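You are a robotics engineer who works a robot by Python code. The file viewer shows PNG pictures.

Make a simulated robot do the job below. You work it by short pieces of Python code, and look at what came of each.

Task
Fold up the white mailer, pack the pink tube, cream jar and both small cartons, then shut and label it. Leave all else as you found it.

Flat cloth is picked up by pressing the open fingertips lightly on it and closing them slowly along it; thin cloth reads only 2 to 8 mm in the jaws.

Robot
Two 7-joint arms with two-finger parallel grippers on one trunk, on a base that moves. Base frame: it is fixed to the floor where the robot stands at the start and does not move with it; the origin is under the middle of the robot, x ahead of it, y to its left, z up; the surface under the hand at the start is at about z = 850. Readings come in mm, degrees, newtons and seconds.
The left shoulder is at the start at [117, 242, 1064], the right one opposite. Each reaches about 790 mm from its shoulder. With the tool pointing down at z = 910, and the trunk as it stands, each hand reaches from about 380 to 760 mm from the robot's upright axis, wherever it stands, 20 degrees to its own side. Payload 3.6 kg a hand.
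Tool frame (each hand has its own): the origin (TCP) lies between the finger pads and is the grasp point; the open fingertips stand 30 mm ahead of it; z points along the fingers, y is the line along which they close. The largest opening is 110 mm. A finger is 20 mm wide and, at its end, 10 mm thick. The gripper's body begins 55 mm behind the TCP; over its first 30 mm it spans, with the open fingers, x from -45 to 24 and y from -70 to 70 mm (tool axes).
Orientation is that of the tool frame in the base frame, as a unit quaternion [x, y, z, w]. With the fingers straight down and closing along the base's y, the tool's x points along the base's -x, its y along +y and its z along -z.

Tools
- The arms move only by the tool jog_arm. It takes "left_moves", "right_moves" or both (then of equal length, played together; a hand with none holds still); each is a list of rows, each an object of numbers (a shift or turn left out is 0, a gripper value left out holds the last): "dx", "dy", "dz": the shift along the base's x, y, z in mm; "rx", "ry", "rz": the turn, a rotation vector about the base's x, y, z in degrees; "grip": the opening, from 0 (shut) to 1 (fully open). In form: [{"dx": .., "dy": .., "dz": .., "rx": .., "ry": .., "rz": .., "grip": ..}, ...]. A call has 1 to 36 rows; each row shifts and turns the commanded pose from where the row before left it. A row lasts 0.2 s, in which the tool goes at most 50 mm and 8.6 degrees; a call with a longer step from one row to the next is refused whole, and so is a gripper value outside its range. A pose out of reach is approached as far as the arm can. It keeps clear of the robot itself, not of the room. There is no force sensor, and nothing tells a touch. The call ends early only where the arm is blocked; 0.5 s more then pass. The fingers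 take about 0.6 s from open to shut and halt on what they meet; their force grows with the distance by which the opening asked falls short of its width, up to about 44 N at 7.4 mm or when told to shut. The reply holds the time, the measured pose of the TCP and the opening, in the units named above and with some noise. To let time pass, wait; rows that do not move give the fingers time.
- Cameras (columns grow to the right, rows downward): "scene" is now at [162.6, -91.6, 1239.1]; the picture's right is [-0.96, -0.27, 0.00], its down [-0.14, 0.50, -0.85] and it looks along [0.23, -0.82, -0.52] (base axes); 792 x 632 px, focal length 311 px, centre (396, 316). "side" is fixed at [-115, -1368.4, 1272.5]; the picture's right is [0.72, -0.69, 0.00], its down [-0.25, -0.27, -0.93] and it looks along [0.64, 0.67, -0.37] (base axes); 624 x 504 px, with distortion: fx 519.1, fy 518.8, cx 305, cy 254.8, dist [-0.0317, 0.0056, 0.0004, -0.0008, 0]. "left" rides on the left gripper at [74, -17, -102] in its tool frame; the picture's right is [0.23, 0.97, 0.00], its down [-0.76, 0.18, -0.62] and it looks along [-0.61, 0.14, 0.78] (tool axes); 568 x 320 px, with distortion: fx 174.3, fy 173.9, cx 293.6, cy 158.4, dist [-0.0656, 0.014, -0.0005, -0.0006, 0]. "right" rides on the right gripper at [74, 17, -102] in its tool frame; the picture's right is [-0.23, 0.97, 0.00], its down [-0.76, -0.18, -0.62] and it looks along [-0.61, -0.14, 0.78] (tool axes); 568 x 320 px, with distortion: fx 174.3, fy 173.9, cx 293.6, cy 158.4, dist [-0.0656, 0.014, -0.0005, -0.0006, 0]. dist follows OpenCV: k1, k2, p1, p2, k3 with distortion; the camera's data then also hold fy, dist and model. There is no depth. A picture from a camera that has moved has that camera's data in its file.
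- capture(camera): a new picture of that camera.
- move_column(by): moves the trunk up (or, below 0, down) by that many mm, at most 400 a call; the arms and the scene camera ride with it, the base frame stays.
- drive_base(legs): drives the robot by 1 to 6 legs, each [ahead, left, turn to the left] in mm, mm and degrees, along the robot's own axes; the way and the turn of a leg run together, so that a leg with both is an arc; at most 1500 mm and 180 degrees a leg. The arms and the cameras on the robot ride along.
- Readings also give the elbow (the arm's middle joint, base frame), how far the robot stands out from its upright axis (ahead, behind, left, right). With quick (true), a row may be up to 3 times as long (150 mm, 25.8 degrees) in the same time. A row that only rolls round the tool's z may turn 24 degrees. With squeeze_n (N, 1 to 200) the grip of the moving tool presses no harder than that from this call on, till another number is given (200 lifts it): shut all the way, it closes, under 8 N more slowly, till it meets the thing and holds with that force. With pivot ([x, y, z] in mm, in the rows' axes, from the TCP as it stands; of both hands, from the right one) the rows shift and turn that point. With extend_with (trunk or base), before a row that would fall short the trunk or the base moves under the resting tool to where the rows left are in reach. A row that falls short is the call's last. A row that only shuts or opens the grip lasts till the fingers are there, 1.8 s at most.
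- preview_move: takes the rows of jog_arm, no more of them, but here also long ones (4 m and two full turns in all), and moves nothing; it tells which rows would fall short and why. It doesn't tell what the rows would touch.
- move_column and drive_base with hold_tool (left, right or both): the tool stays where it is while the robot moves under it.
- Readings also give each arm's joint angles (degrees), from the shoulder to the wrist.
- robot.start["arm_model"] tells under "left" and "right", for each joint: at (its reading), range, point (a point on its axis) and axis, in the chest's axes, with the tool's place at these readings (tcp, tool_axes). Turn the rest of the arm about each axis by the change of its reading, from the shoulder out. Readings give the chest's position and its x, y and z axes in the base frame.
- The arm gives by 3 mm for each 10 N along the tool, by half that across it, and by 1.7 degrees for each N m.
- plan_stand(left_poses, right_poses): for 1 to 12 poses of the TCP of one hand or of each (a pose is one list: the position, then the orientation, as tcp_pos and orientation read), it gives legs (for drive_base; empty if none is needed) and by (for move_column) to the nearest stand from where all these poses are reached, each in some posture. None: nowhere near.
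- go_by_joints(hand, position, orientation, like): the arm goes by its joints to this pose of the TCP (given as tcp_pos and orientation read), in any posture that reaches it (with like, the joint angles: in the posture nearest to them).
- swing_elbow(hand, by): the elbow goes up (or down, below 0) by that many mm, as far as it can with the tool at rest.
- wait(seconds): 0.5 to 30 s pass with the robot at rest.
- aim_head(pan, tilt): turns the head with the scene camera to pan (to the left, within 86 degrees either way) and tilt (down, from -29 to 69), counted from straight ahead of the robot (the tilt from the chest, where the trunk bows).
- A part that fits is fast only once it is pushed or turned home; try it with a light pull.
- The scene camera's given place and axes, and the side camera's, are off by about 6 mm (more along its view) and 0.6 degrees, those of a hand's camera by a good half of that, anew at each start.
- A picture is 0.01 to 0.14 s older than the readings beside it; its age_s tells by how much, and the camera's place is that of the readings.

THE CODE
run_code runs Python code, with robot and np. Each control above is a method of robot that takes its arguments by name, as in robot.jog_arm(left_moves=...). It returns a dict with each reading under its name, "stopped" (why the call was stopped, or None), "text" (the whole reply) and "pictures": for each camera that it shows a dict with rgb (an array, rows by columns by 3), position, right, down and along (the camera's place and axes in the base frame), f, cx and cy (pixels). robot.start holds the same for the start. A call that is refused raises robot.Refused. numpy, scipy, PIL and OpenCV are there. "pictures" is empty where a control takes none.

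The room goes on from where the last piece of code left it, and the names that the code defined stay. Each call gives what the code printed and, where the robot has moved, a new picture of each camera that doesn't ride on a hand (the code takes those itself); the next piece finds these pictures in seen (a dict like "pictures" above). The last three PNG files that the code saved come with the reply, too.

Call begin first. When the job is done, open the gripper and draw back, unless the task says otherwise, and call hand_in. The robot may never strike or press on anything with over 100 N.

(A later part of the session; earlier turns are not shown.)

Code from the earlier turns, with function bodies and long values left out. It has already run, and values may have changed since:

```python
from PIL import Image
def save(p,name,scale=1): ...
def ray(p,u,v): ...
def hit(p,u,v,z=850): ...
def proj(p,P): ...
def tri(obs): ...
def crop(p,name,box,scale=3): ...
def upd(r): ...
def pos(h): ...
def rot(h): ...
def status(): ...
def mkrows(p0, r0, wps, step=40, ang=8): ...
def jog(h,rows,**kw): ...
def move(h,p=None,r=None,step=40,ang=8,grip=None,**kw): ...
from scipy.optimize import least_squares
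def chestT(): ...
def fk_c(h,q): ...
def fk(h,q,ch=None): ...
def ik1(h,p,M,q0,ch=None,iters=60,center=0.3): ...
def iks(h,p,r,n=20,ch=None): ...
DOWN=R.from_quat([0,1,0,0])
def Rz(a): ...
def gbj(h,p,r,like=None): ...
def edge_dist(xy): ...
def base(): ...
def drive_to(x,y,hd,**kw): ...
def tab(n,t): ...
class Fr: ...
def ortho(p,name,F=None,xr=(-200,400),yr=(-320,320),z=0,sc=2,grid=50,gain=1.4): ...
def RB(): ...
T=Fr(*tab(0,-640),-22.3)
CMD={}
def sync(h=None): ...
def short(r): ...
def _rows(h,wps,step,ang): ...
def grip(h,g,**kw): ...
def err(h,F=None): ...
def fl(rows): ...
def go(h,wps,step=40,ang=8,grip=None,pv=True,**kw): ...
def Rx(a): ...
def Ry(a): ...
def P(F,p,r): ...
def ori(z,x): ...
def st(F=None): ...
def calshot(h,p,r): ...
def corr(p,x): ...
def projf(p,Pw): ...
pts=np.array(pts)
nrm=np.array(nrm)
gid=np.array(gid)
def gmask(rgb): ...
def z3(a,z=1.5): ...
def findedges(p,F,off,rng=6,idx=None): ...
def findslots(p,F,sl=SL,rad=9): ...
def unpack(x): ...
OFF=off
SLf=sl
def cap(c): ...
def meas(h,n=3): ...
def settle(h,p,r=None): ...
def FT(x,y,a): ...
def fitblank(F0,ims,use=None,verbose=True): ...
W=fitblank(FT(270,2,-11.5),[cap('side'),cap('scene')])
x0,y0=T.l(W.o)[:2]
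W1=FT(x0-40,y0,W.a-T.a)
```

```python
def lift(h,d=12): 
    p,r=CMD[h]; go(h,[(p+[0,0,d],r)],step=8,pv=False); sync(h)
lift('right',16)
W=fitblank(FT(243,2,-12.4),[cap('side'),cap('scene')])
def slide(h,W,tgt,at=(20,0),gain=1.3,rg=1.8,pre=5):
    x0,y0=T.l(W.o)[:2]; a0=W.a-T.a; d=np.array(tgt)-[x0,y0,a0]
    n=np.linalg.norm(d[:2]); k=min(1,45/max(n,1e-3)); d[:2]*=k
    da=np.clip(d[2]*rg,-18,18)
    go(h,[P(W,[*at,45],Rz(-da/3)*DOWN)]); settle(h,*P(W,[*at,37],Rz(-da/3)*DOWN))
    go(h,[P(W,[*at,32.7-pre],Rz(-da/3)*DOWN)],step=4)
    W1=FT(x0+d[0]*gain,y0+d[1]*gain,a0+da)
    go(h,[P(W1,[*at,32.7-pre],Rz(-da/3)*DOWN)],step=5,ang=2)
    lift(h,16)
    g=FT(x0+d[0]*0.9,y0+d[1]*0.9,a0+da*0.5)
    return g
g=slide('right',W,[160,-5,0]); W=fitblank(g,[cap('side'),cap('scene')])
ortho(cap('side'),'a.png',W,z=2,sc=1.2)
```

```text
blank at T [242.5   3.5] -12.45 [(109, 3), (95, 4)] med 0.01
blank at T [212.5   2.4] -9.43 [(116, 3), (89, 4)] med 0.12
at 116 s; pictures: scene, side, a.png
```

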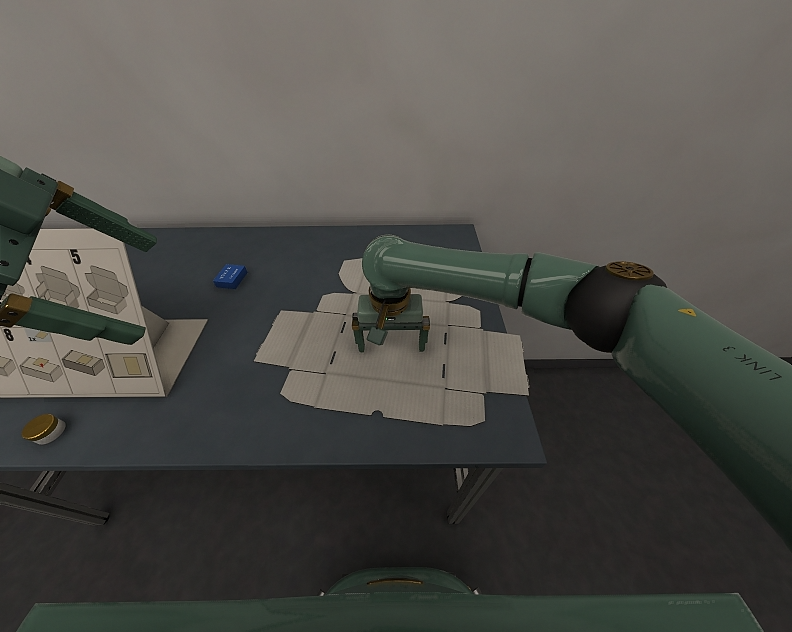

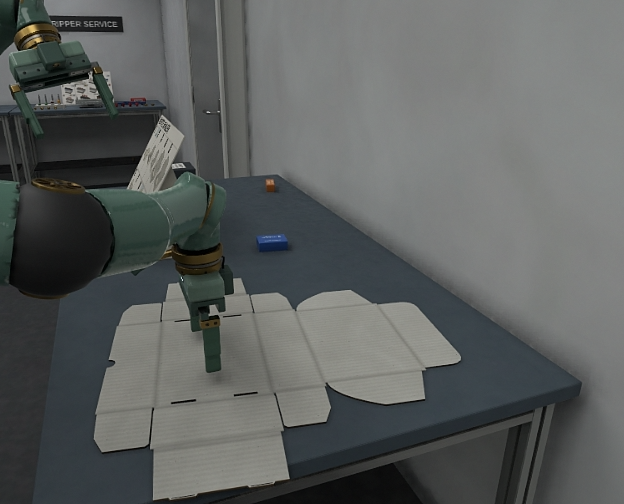

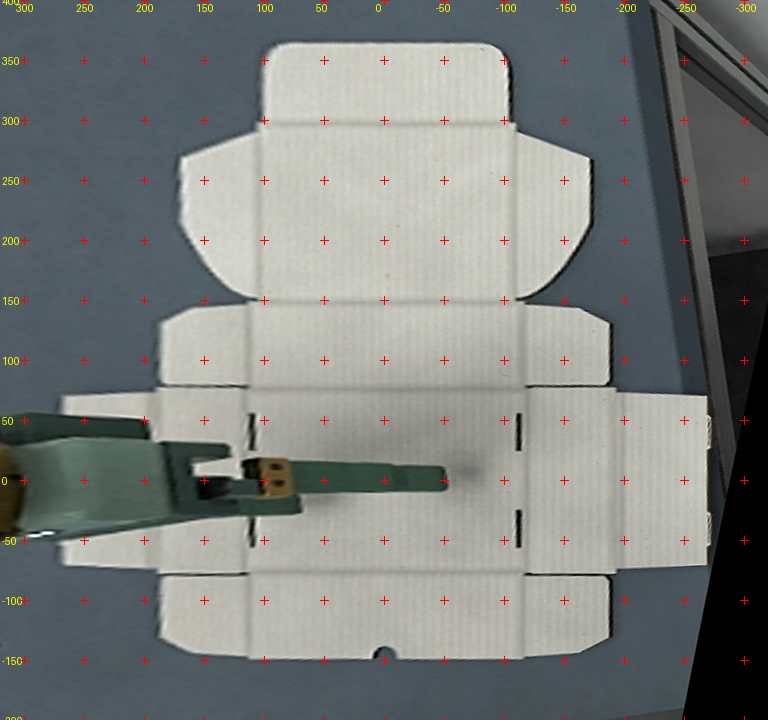

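```python
def go2(wl,wr,step=40,ang=8,pv=True,gl=None,gr=None,**kw):
    """equal-length waypoint lists, played together"""
    (pl,rl),(pr,rr)=CMD['left'],CMD['right']; L=[];Rr=[]
    for a,b in zip(wl,wr):
        n=max(len(mkrows(pl,rl,[a],step,ang)),len(mkrows(pr,rr,[b],step,ang)))
        for (p0,r0),(p1,r1),o in(((pl,rl),a,L),((pr,rr),b,Rr)):
            dv=(r1*r0.inv()).as_rotvec(degrees=True)/n; dp=(np.array(p1)-p0)/n
            o+= [dict(dx=dp[0],dy=dp[1],dz=dp[2],rx=dv[0],ry=dv[1],rz=dv[2]) for _ in range(n)]
        (pl,rl),(pr,rr)=a,b
    L=fl(L);Rr=fl(Rr)
    if gl is not None:L[0]['grip']=float(gl)
    if gr is not None:Rr[0]['grip']=float(gr)
    for i in range(0,len(L),36):
        if pv:
            t=robot.preview_move(left_moves=L[i:i+36],right_moves=Rr[i:i+36])
            if 'every row is in reach' not in t['text']:
                print('PREVIEW:',t['text'])
                if i>0: sync()
                raise RuntimeError('preview')
        r=upd(robot.jog_arm(left_moves=L[i:i+36],right_moves=Rr[i:i+36],**kw))
        if short(r): sync(); raise RuntimeError('short')
    CMD['left']=(np.array(wl[-1][0]),wl[-1][1]);CMD['right']=(np.array(wr[-1][0]),wr[-1][1])
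go('right',[P(W,[20,0,90],DOWN),P(W,[92,-218,60],DOWN)],grip=0)
go('left',[P(W,[0,200,150],DOWN),P(W,[92,225,60],DOWN)],grip=0)
for h,y in(('left',225),('right',-218)):
    settle(h,*P(W,[92,y,36],DOWN)); o=[]
    for z in(34,33,32,31,30,29,28,27):
        go(h,[P(W,[92,y,z],DOWN)],pv=False); o.append((z,float(W.l(pos(h))[2].round(1))))
    print(h,o); go(h,[P(W,[92,y,33],DOWN)],pv=False)
st(W)
```

```text
!! left hand out of reach, approached as far as the arm can: row 1 (row 1: the arm is stretched; short by 13.0 mm and 0.0 degrees)
Traceback (most recent call last):
  File "code27", line 27, in <module>
    settle(h,*P(W,[92,y,36],DOWN)); o=[]
    ~~~~~~^^^^^^^^^^^^^^^^^^^^^^^^
  File "code21", line 10, in settle
    sync(h); go(h,[(p,r or CMD[h][1])],pv=False)
             ~~^^^^^^^^^^^^^^^^^^^^^^^^^^^^^^^^^
  File "code15", line 14, in go
    if short(r): sync(h); raise RuntimeError('short')
                          ^^^^^^^^^^^^^^^^^^^^^^^^^^^
RuntimeError: short
at 122 s; pictures: scene, side
```

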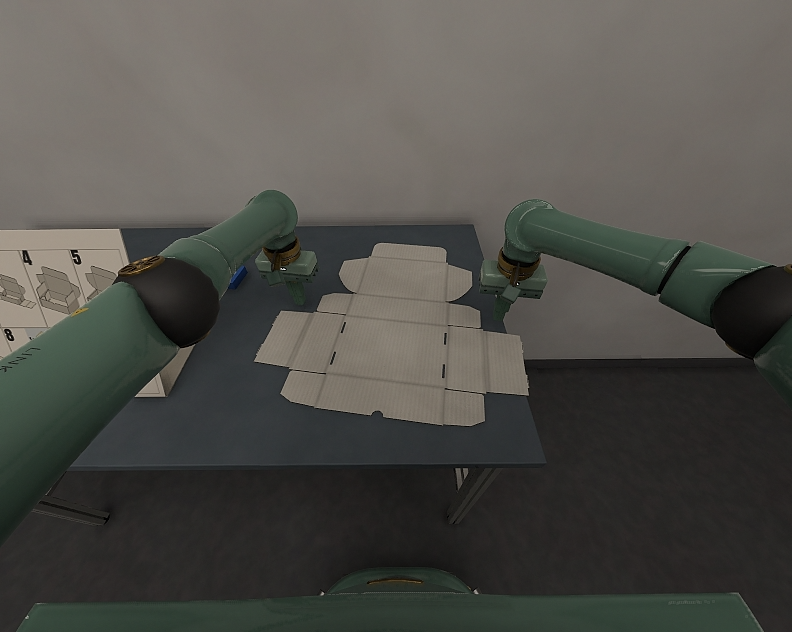

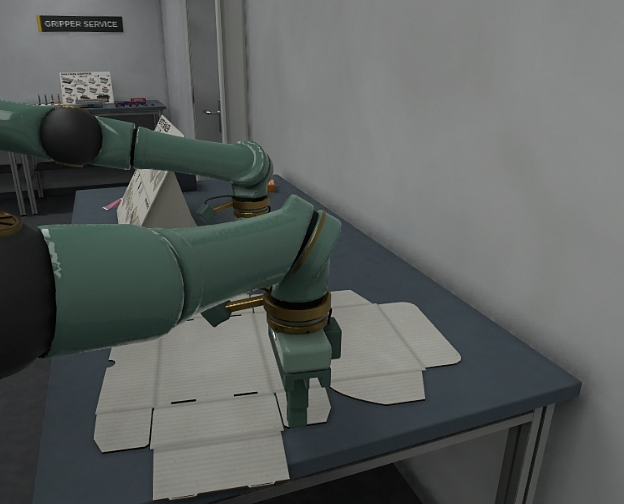

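```python
sync()
go2([P(W,[30,225,80],DOWN)],[P(W,[30,-218,80],DOWN)])
r=upd(robot.drive_base(legs=[[50,0,0]])); short(r); sync(); print(edge_dist(base()))
W=fitblank(W,[cap('scene')]);W=fitblank(W,[cap('side')])
go2([P(W,[92,225,60],DOWN)],[P(W,[92,-218,60],DOWN)])
for h,y in(('left',225),('right',-218)):
    settle(h,*P(W,[92,y,36],DOWN)); o=[]
    for z in(34,33,32,31,30,29,28,27):
        go(h,[P(W,[92,y,z],DOWN)],pv=False); o.append((z,float(W.l(pos(h))[2].round(1))))
    print(h,o); go(h,[P(W,[92,y,33],DOWN)],pv=False)
st(W)
```

```text
262.69730000000004
blank at T [212.6   2.7] -9.47 [(122, 4)] med 0.0
blank at T [212.6   2.6] -9.43 [(83, 2)] med 0.02
left [(34, 31.6), (33, 31.1), (32, 32.3), (31, 30.7), (30, 30.5), (29, 30.1), (28, 30.1), (27, 30.1)]
right [(34, 32.1), (33, 32.5), (32, 30.8), (31, 30.6), (30, 30.6), (29, 30.6), (28, 30.6), (27, 30.6)]
left tcp [ 92.6 226.1  33.1] z [ 0.  0. -1.] x [-1. -0. -0.] open 0.3 J [ 79  24 -84  55 106 -95  51] err [0.6 1.1 0.1] [0. 0. 0.]
right tcp [  92.  -218.4   31.3] z [ 0. -0. -1.] x [-1.   -0.01 -0.  ] open 0.1 J [ 78  37 -90  82 105 -93  83] err [ 0.  -0.4 -1.7] [-0.1 -0.   0.3]
chest [-426.  -77.  374.] t 137.3
at 137 s; pictures: scene, side
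```

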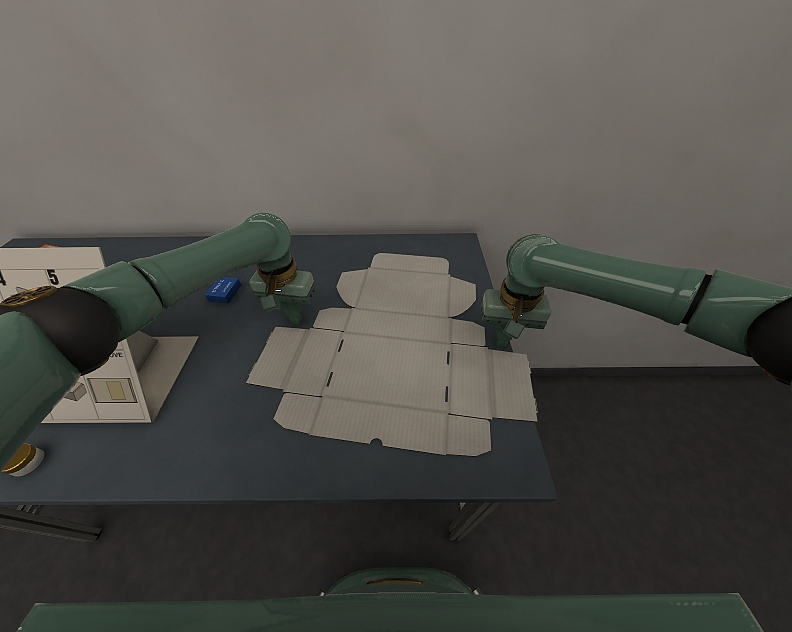

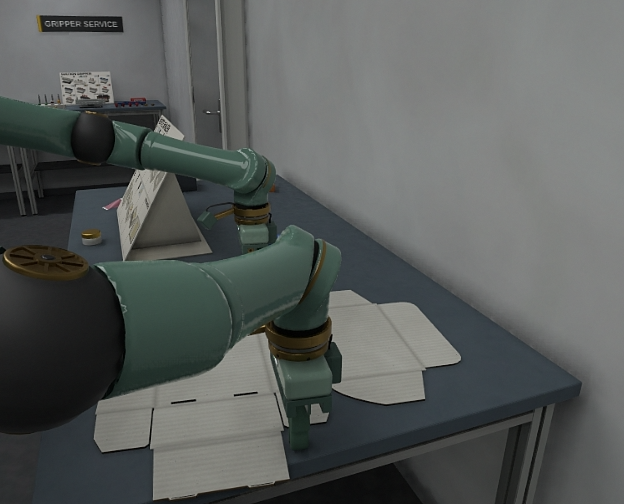

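```python
go2([P(W,[90,225,30.5],DOWN)],[P(W,[90,-218,31],DOWN)])
go2([P(W,[82,225,30.5],DOWN)],[P(W,[82,-218,31],DOWN)],step=4)
W2=FT(168,0,0)
go2([P(W2,[82,225,30.5],DOWN)],[P(W2,[82,-218,31],DOWN)],step=8,ang=2)
st(W2)
go2([P(W2,[88,225,32],DOWN),P(W2,[88,225,70],DOWN)],[P(W2,[88,-218,32],DOWN),P(W2,[88,-218,70],DOWN)],step=15)
W=fitblank(W2,[cap('side'),cap('scene')])
ortho(cap('scene'),'a.png',W,z=2,sc=1.5)
```

```text
left tcp [ 80.1 226.8  31.3] z [ 0.  0. -1.] x [-1.  0. -0.] open 0.3 J [ 76  41 -88  88 103 -94  77] err [-1.9  1.8  0.8] [ 0.  -0.2 -0.1]
right tcp [  80.7 -218.9   29.1] z [ 0. -0. -1.] x [-1.   -0.01 -0.  ] open 0.1 J [ 78  38 -90  87 103 -93  78] err [-1.3 -0.9 -1.9] [-0.1 -0.   0.4]
chest [-388.   -4.  374.] t 141.5
blank at T [165.9  -2.7] -0.35 [(66, 2), (122, 4)] med 0.14
at 143 s; pictures: scene, side, a.png
```

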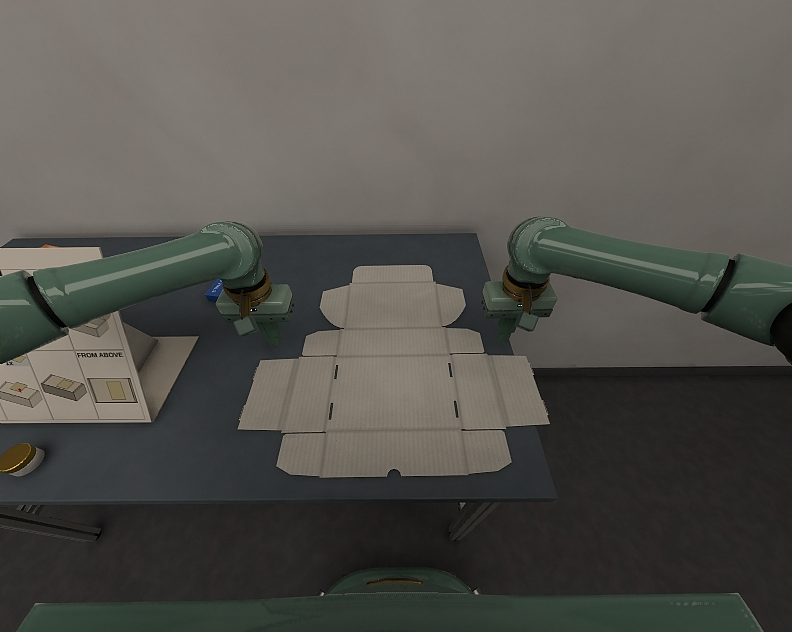

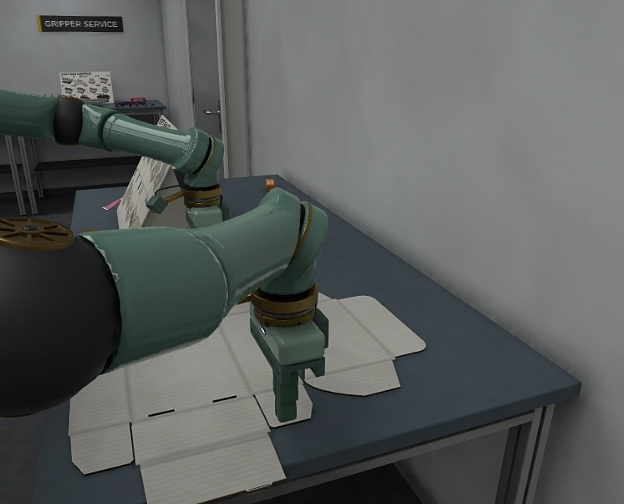

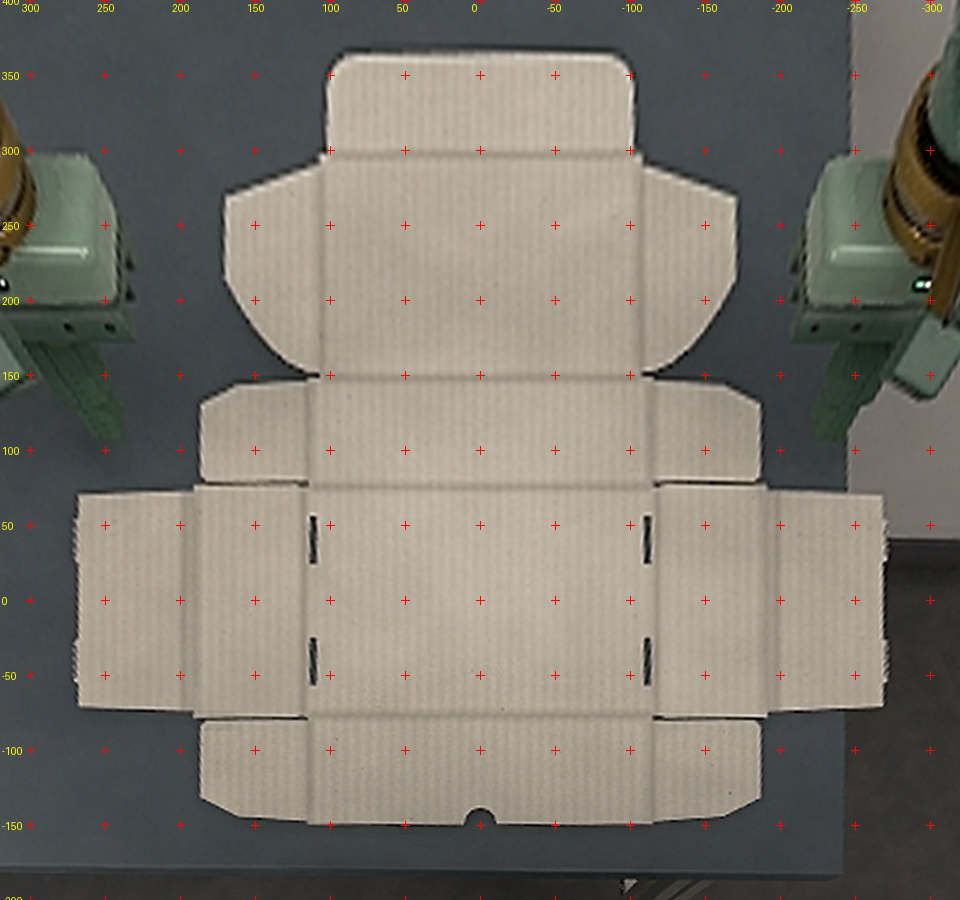

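```python
sync()
r=upd(robot.drive_base(legs=[[-50,0,0]])); short(r); sync(); print(edge_dist(base()))
go('right',[P(W,[-100,-200,90],DOWN),P(W,[-165,-45,60],DOWN)])
go('left',[P(W,[20,150,110],Rz(-90)*DOWN),P(W,[25,0,70],Rz(-179)*DOWN)],grip=1)
W=fitblank(W,[cap('side'),cap('scene'),cap('left'),cap('right')])
settle('left',*P(W,[25,0,40],Rz(-180)*DOWN))
go('left',[P(W,[25,0,27],Rz(-180)*DOWN)],step=5)
settle('right',*P(W,[-165,-45,38],DOWN))
go('right',[P(W,[-165,-45,30.5],DOWN)],step=4)
st(W)
def snap(*cs,name='a.png',sc=2):
    ims=[cap(c) for c in cs]; Image.fromarray(np.vstack([np.array(Image.fromarray(np.clip(i['rgb']*1.3,0,255).astype('uint8')).resize((int(568*sc),int(568*sc*i['rgb'].shape[0]/i['rgb'].shape[1])),Image.LANCZOS)) for i in ims])).save(name); return ims
snap('left','right');
```

```text
311.4867
blank at T [165.9  -2.4] -0.29 [(105, 3), (74, 2), (33, 2), (54, 0)] med 0.25
left tcp [23.3  1.1 34.4] z [ 0.  0. -1.] x [1.   0.01 0.  ] open 109.8 J [  69    6  -75   71   96 -111  -82] err [-1.7  1.1  7.4] [ 0.  -0.2  0.4]
right tcp [-166.1  -45.2   31. ] z [-0. -0. -1.] x [-1.  0.  0.] open 0.1 J [  78   20 -102  119   96 -100  133] err [-1.1 -0.2  0.5] [-0.3  0.2 -0. ]
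chest [-436.   -5.  375.] t 155.6
at 156 s; pictures: scene, side, a.png
```

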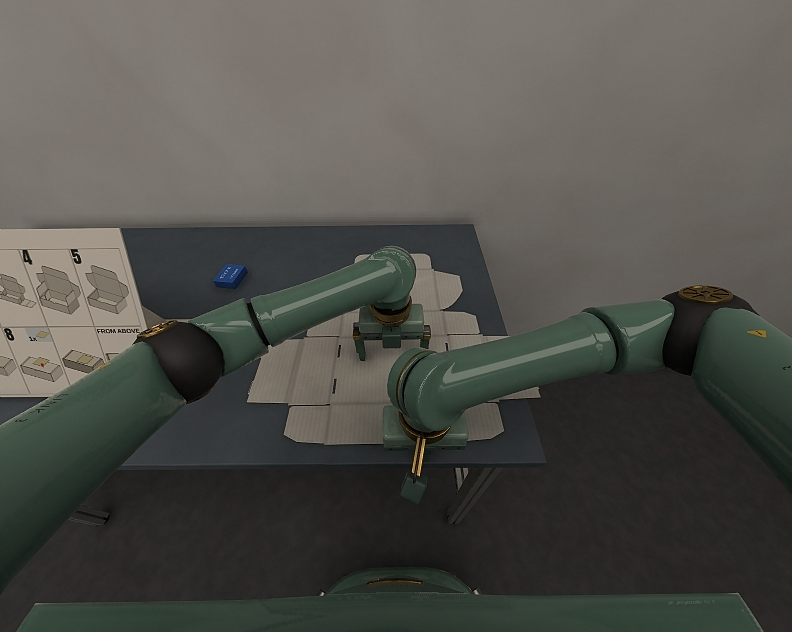

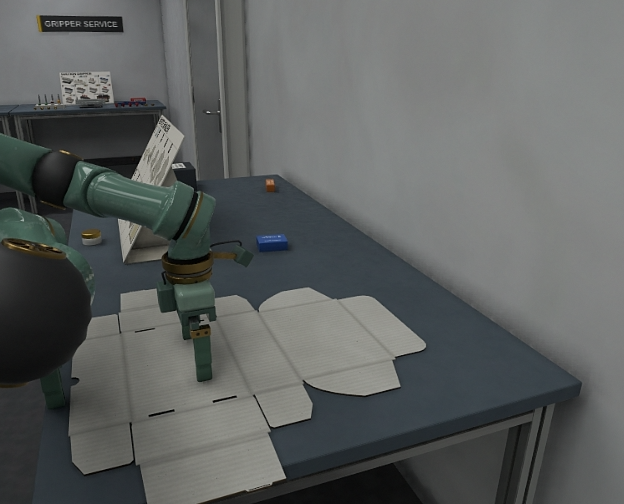

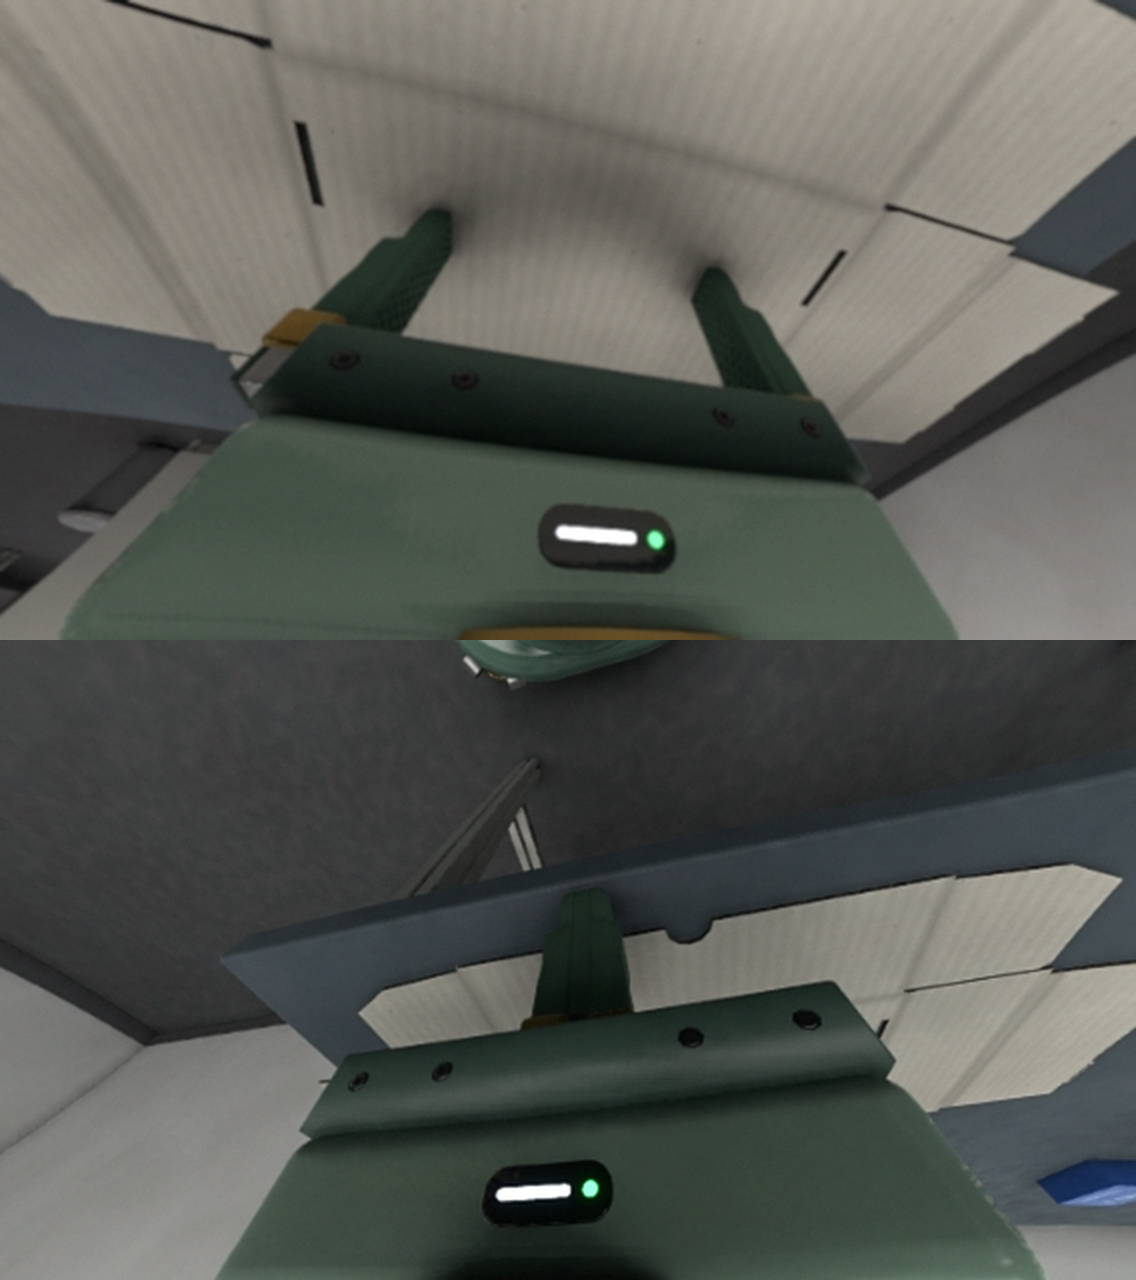

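```python
def steps(h,F,d,n):
    o=[]
    for i in range(n):
        p,r=CMD[h]; go(h,[(p+F.R.apply(d),r)],pv=False); o.append((F.l(CMD[h][0]).round(1),F.l(pos(h)).round(1)))
        print(o[-1][0],o[-1][1],err(h,F)[1])
    return o
steps('right',W,[0,0,-1],3); steps('right',W,[0,0,1],2); steps('right',W,[1.5,0,0],7);
```

```text
[-165.   -45.    29.5] [-166.2  -45.1   30.8] [-0.1  0.1 -0. ]
[-165.   -45.    28.5] [-166.3  -45.1   30.8] [-0.1  0.1  0.1]
[-165.   -45.    27.5] [-166.1  -45.2   30.8] [-0.1  0.1  0.1]
[-165.   -45.    28.5] [-166.2  -45.2   30.8] [0.  0.  0.1]
[-165.   -45.    29.5] [-166.1  -45.3   30.8] [ 0.1 -0.1 -0.2]
[-163.5  -45.    29.5] [-166.1  -45.3   30.8] [ 0.2  0.2 -0. ]
[-162.   -45.    29.5] [-163.2  -44.6   29.4] [ 0.2  0.3 -0.1]
[-160.5  -45.    29.5] [-161.5  -45.3   29.6] [ 0.2  0.2 -0.1]
[-159.   -45.    29.5] [-159.3  -44.4   30.4] [ 0.2  0.2 -0.1]
[-157.5  -45.    29.5] [-158.7  -46.7   29.4] [ 0.2  0.3 -0.1]
[-156.   -45.    29.5] [-158.2  -46.6   29.5] [ 0.   0.4 -0.1]
[-154.5  -45.    29.5] [-158.3  -45.7   29.8] [ 0.   0.6 -0. ]
at 161 s; pictures: scene, side
```

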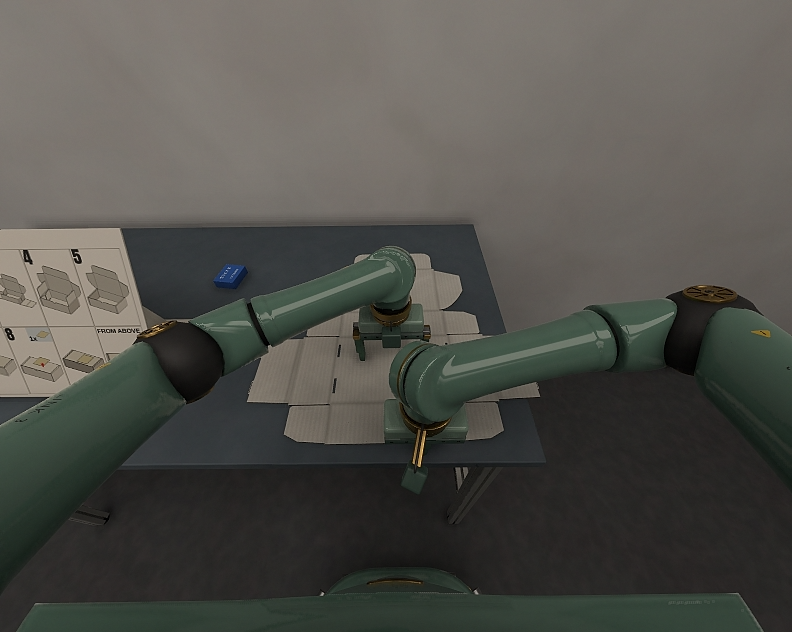

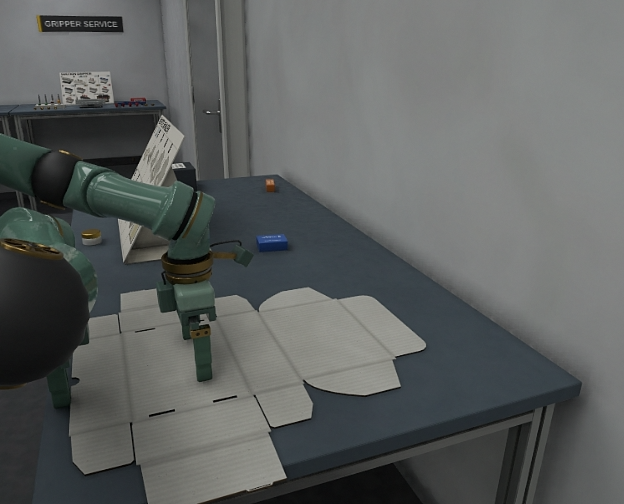

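```python
def arcF(th,pre=3.5): 
    t=np.radians(th); return [-76-72.5*np.cos(t)-10+pre,-45,30.5+72.5*np.sin(t)]
go('right',[P(W,arcF(t),DOWN) for t in np.arange(2,21,2)],step=4)
st(W); snap('left','right');
```

```text
left tcp [23.9  1.  34.4] z [ 0.01 -0.   -1.  ] x [1.   0.01 0.01] open 109.7 J [  69    6  -75   71   96 -111  -82] err [-1.1  1.   7.4] [-0.  -0.4  0.6]
right tcp [-150.8  -45.6   55.4] z [ 0.  0. -1.] x [-1.  0. -0.] open 0.1 J [  81   21 -100  119  100 -100  131] err [-0.2 -0.6  0.1] [ 0.1 -0.1 -0.2]
chest [-436.   -5.  375.] t 163.4
at 163 s; pictures: scene, side, a.png
```

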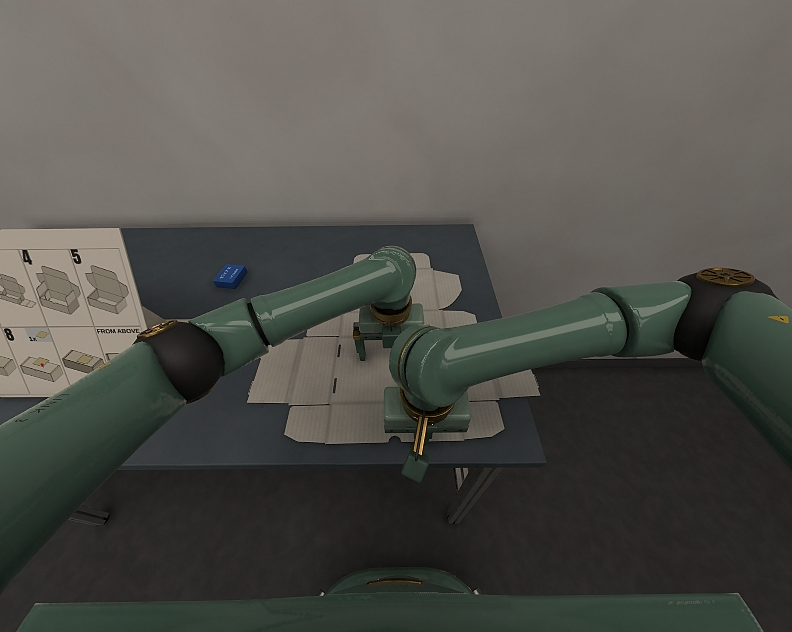

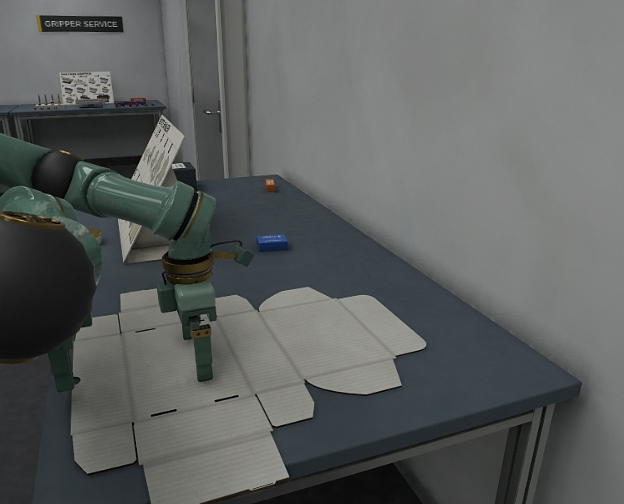

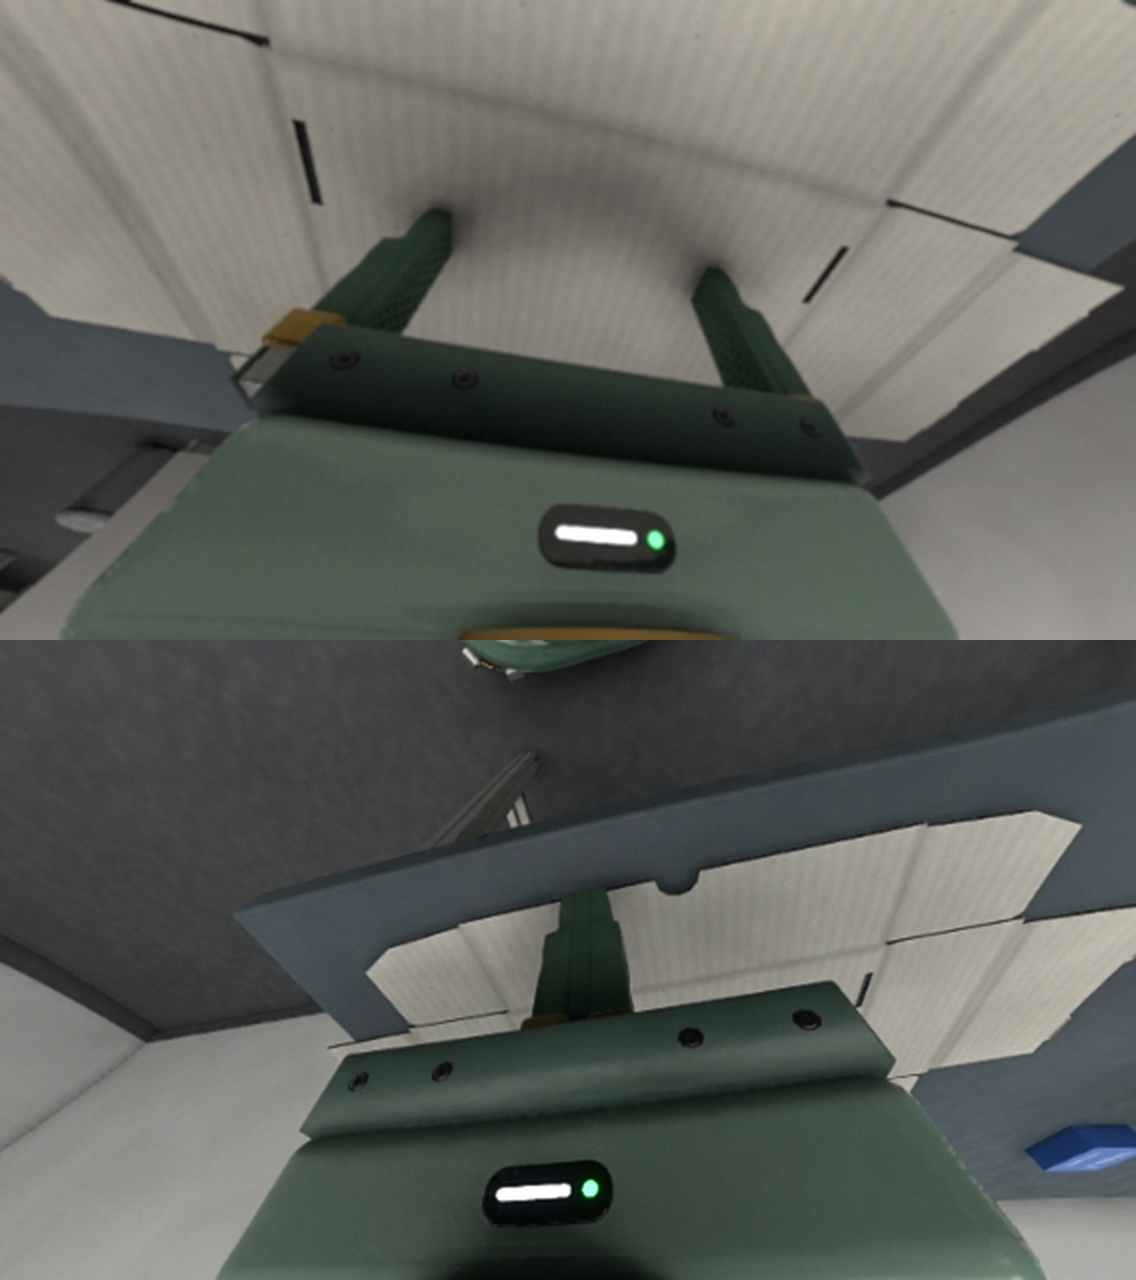

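```python
go('right',[P(W,[-160,-45,80],DOWN),P(W,[-130,-260,140],DOWN)])
lift('left',14)
W=fitblank(W,[cap('side'),cap('scene')])
def drag(h,W,d,at,r,pre=5,zc=33.5):
    go(h,[P(W,[*at,46],r)]); settle(h,*P(W,[*at,39],r))
    go(h,[P(W,[*at,zc-pre],r)],step=4)
    go(h,[P(W,[at[0]+d[0],at[1]+d[1],zc-pre],r)],step=5)
    lift(h,16)
drag('left',W,(-70,0),(45,0),Rz(-180)*DOWN)
g=Fr(*W.w([-40,0,0])[:2],W.a); W=fitblank(g,[cap('side'),cap('scene')])
ortho(cap('scene'),'a.png',W,z=2,sc=1.2)
```

```text
blank at T [167.6  -2.9] 0.09 [(79, 3), (90, 4)] med 0.15
blank at T [121.6  -2.3] -0.07 [(79, 2), (100, 4)] med 0.03
at 172 s; pictures: scene, side, a.png
```

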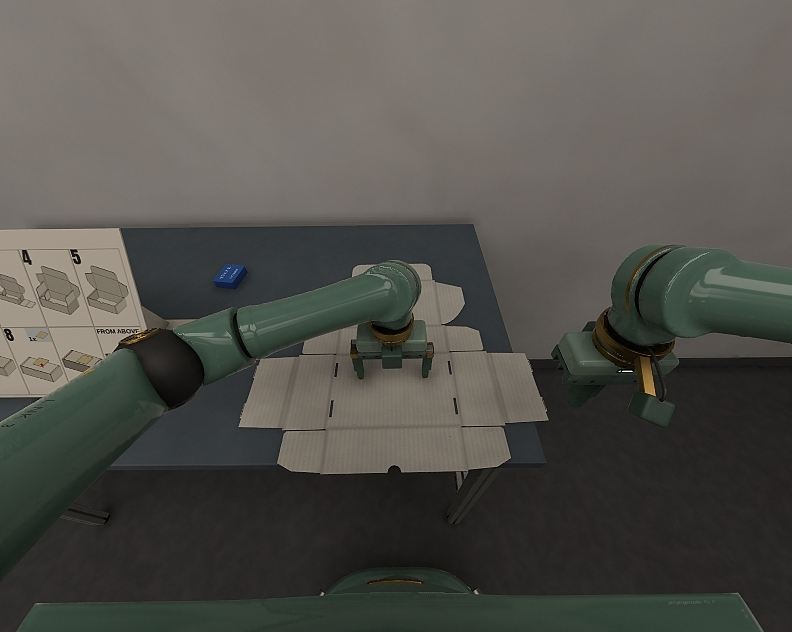

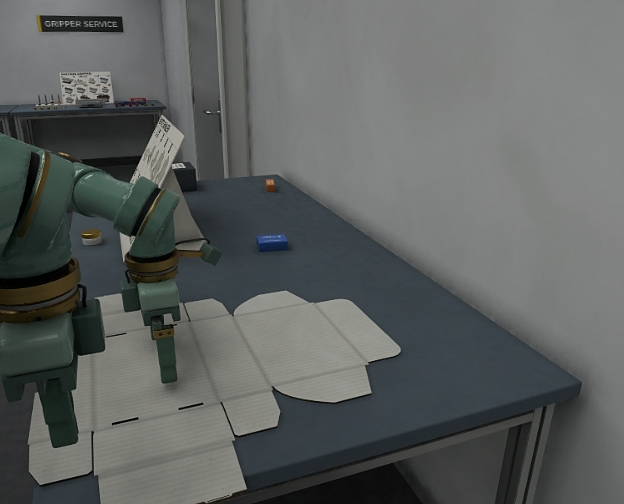

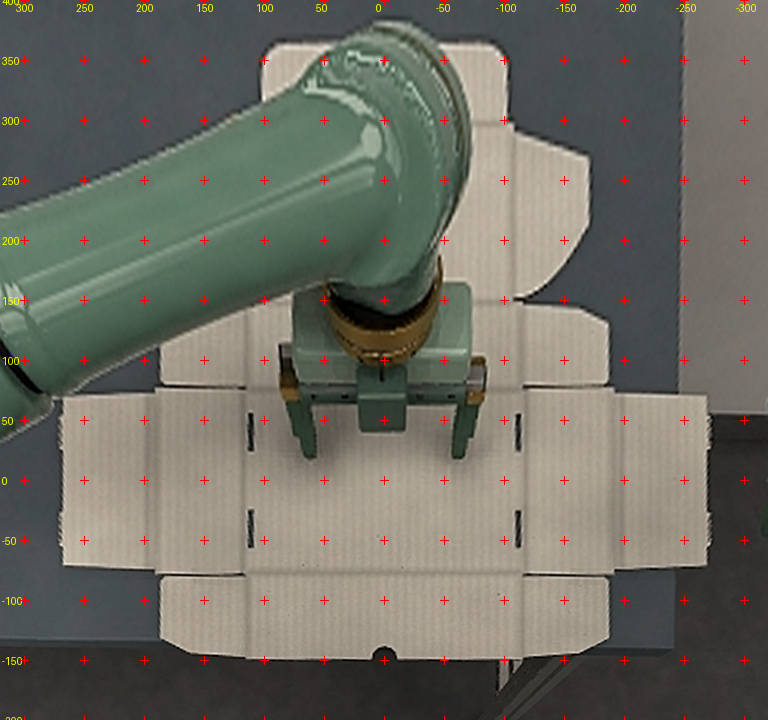

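```python
go('left',[P(W,[25,0,90],Rz(-180)*DOWN)])
r=upd(robot.drive_base(legs=[[-70,0,0]])); short(r); sync(); print(edge_dist(base()))
def TP(F,p,r,tp):
    """pose in frame F such that the tool point tp lies at p"""
    return P(F,np.array(p,float)-r.apply(tp),r)
def hold(h,F,at,r,pre=6,zc=33.3):
    go(h,[P(F,[*at,60],r)]); settle(h,*P(F,[*at,42],r)); go(h,[P(F,[*at,zc-pre],r)],step=5); print('hold',err(h,F)[0])
hold('left',W,(30,0),Rz(-180)*DOWN)
phi=35; rF=Ry(-phi)*DOWN; E=np.array([-10,0,30.])
go('right',[TP(W,[-175,-200,60],rF,E),TP(W,[-170,-45,20],rF,E)])
settle('right',*TP(W,[-170,-45,-25],rF,E))
go('right',[TP(W,[-143,-45,-25],rF,E)],step=8)
st(W); snap('right');
```

```text
385.97640000000007
hold [ 0.7 -0.4  5.9]
PREVIEW: right hand would fall short: row 2, 3, 4, 5 (row 2: joint 4 at its end (1 is at the shoulder); short by 5.0 mm and 2.0 degrees; the last pose is in reach with the trunk moved by 100.0 mm; with extend_with the robot looks for a place from which the rows are in reach)
Traceback (most recent call last):
  File "code34", line 11, in <module>
    go('right',[TP(W,[-175,-200,60],rF,E),TP(W,[-170,-45,20],rF,E)])
    ~~^^^^^^^^^^^^^^^^^^^^^^^^^^^^^^^^^^^^^^^^^^^^^^^^^^^^^^^^^^^^^^
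  File "code15", line 12, in go
    raise RuntimeError('preview')
RuntimeError: preview
at 177 s; pictures: scene, side
```

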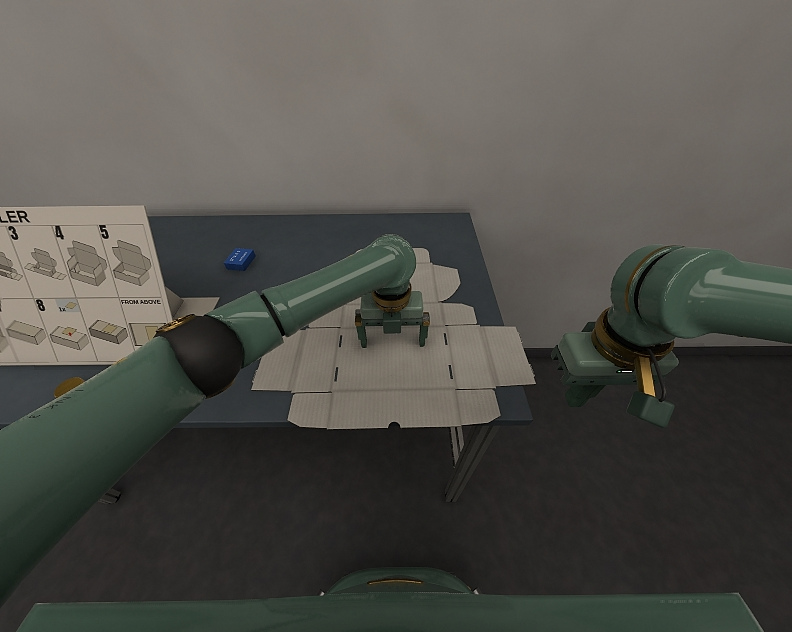

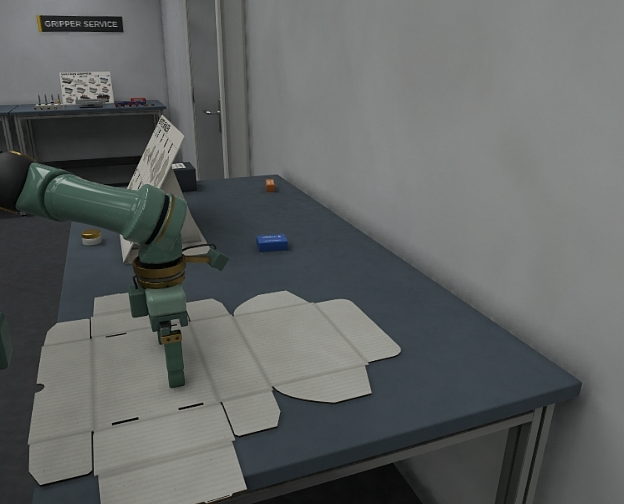

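```python
go('right',[TP(W,[-160,-45,60],DOWN,E),TP(W,[-163,-45,-25],rF,E)])
settle('right',*TP(W,[-155,-45,-25],rF,E))
go('right',[TP(W,[-143,-45,-25],rF,E)],step=8)
st(W); snap('right');
```

```text
PREVIEW: right hand would fall short: row 11 (row 11: the arm would meet the robot's body; short by 18.0 mm and 7.0 degrees; the last pose is in reach with the trunk moved by 50.0 mm; with extend_with the robot looks for a place from which the rows are in reach)
Traceback (most recent call last):
  File "code35", line 2, in <module>
    go('right',[TP(W,[-160,-45,60],DOWN,E),TP(W,[-163,-45,-25],rF,E)])
    ~~^^^^^^^^^^^^^^^^^^^^^^^^^^^^^^^^^^^^^^^^^^^^^^^^^^^^^^^^^^^^^^^^
  File "code15", line 12, in go
    raise RuntimeError('preview')
RuntimeError: preview
at 177 s; pictures: scene, side
```

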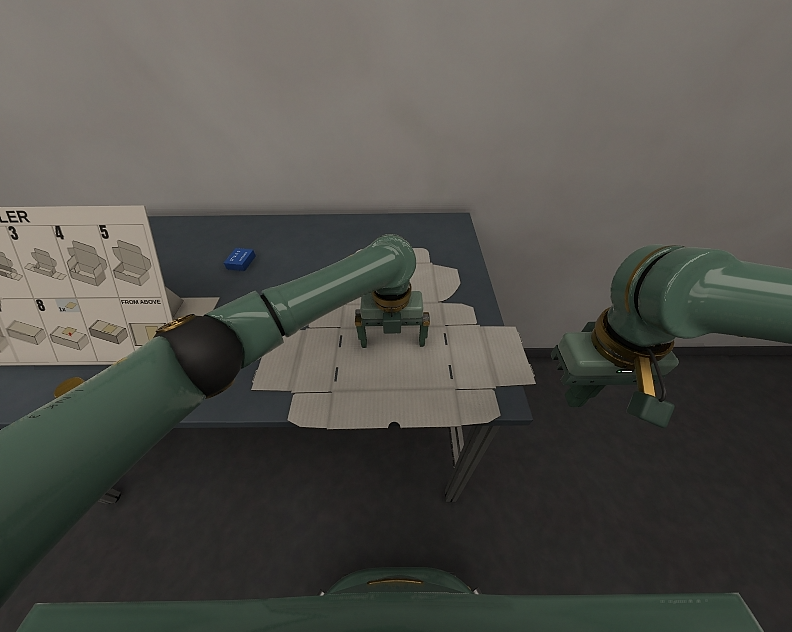

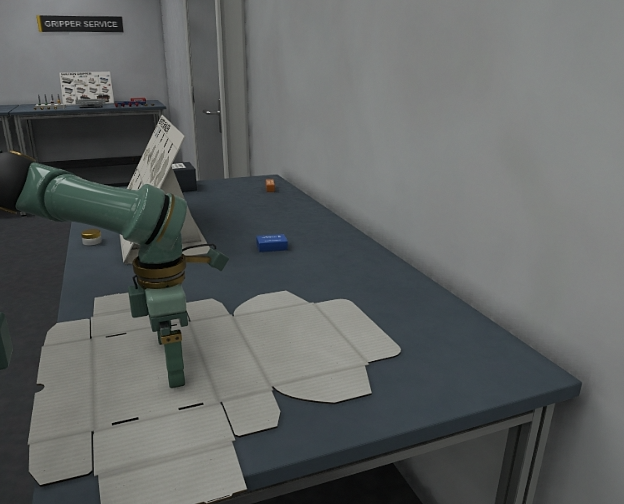

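```python
phi=26; rF=Ry(-phi)*DOWN; yF=-70
go('right',[TP(W,[-160,yF,60],DOWN,E),TP(W,[-158,yF,-28],rF,E)])
settle('right',*TP(W,[-155,yF,-28],rF,E))
go('right',[TP(W,[-142,yF,-28],rF,E)],step=8)
st(W); snap('right');
```

```text
left tcp [30.7 -0.5 33.2] z [ 0.  0. -1.] x [1. 0. 0.] open 109.8 J [  70    1  -72   59   93 -109  -91] err [ 0.7 -0.5  5.9] [ 0.  -0.2  0.2]
right tcp [-164.1  -70.8   -4.8] z [ 0.44 -0.01 -0.9 ] x [-0.9  -0.   -0.44] open 0.1 J [  74   22 -114  124   63 -106  147] err [-0.  -0.8  0.6] [-0.4 -0.2  0. ]
chest [-463.   -2.  375.] t 181.0
at 181 s; pictures: scene, side, a.png
```

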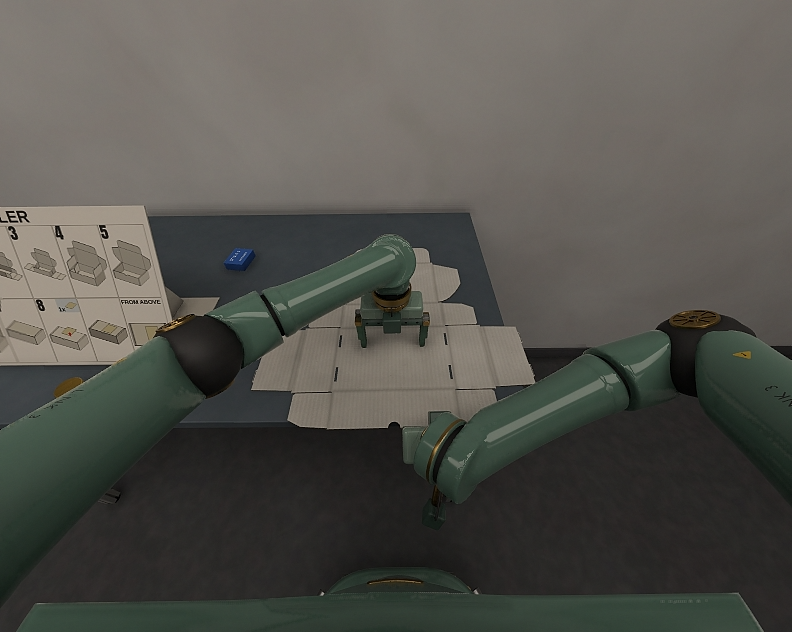

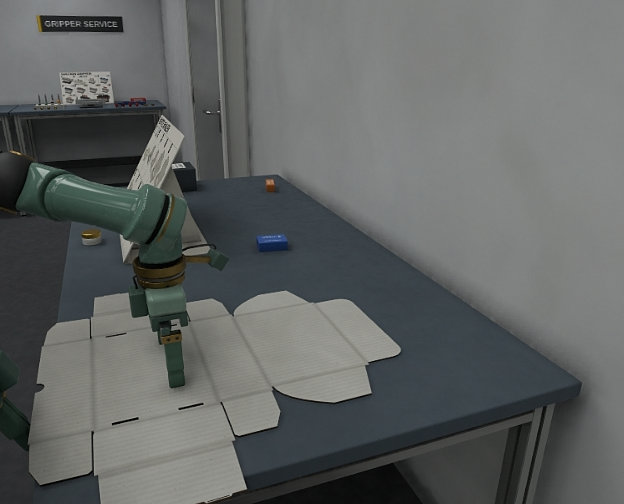

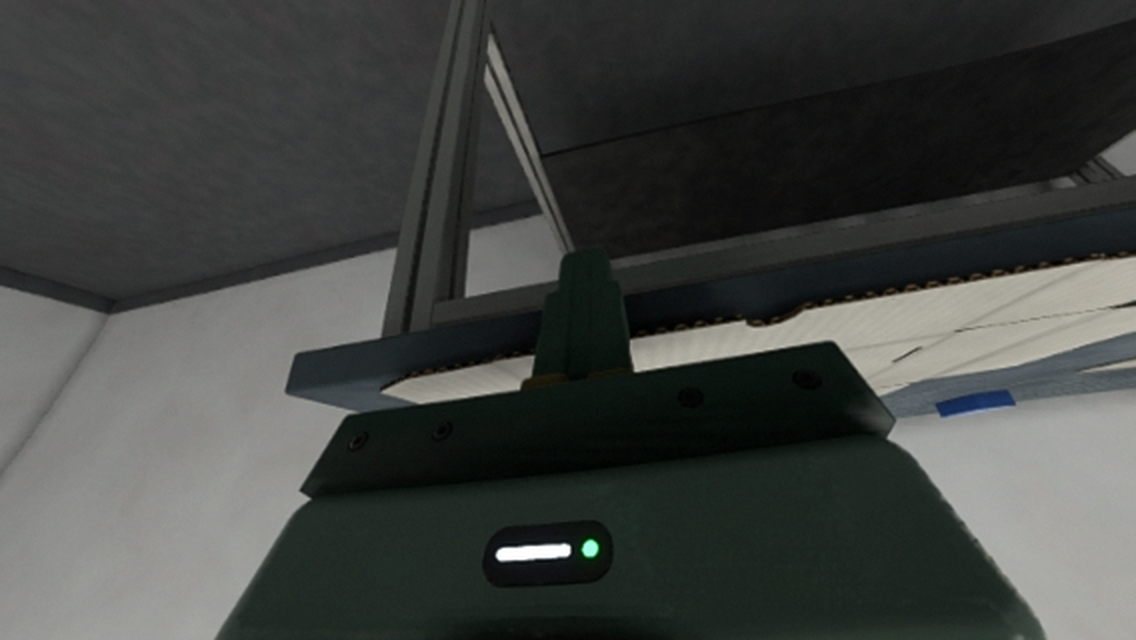

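```python
def edgeF(th,r=72.5): t=np.radians(th); return [-76-r*np.cos(t),yF,r*np.sin(t)]
go('right',[TP(W,edgeF(t),rF,[-10,0,15]) for t in np.arange(0,65,4)],step=6)
p1=cap('side'); p1s=cap('scene')
go('right',[TP(W,edgeF(t,57.5),rF,E) for t in np.arange(68,91,5.5)],step=6)
p2=cap('side'); st(W)
go('right',[TP(W,[-160,yF,50],rF,E)],step=12)
p3=cap('side')
Image.fromarray(np.hstack([p['rgb'][200:,:300] for p in(p1,p2,p3)])).resize((1500,507),Image.LANCZOS).save('a.png')
snap('right',name='b.png');
```

```text
left tcp [30.6 -0.6 33.3] z [ 0.01  0.   -1.  ] x [1.   0.01 0.01] open 109.8 J [  70    1  -72   59   93 -109  -91] err [ 0.6 -0.6  6. ] [ 0.  -0.7  0.4]
right tcp [-98.9 -70.   80.9] z [ 0.43 -0.   -0.9 ] x [-0.9  -0.01 -0.43] open 0.1 J [  84   26 -103  123   79 -105  136] err [-0.8 -0.   0.8] [-0.3  0.3  0.2]
chest [-463.   -2.  375.] t 186.3
at 188 s; pictures: scene, side, a.png, b.png
```

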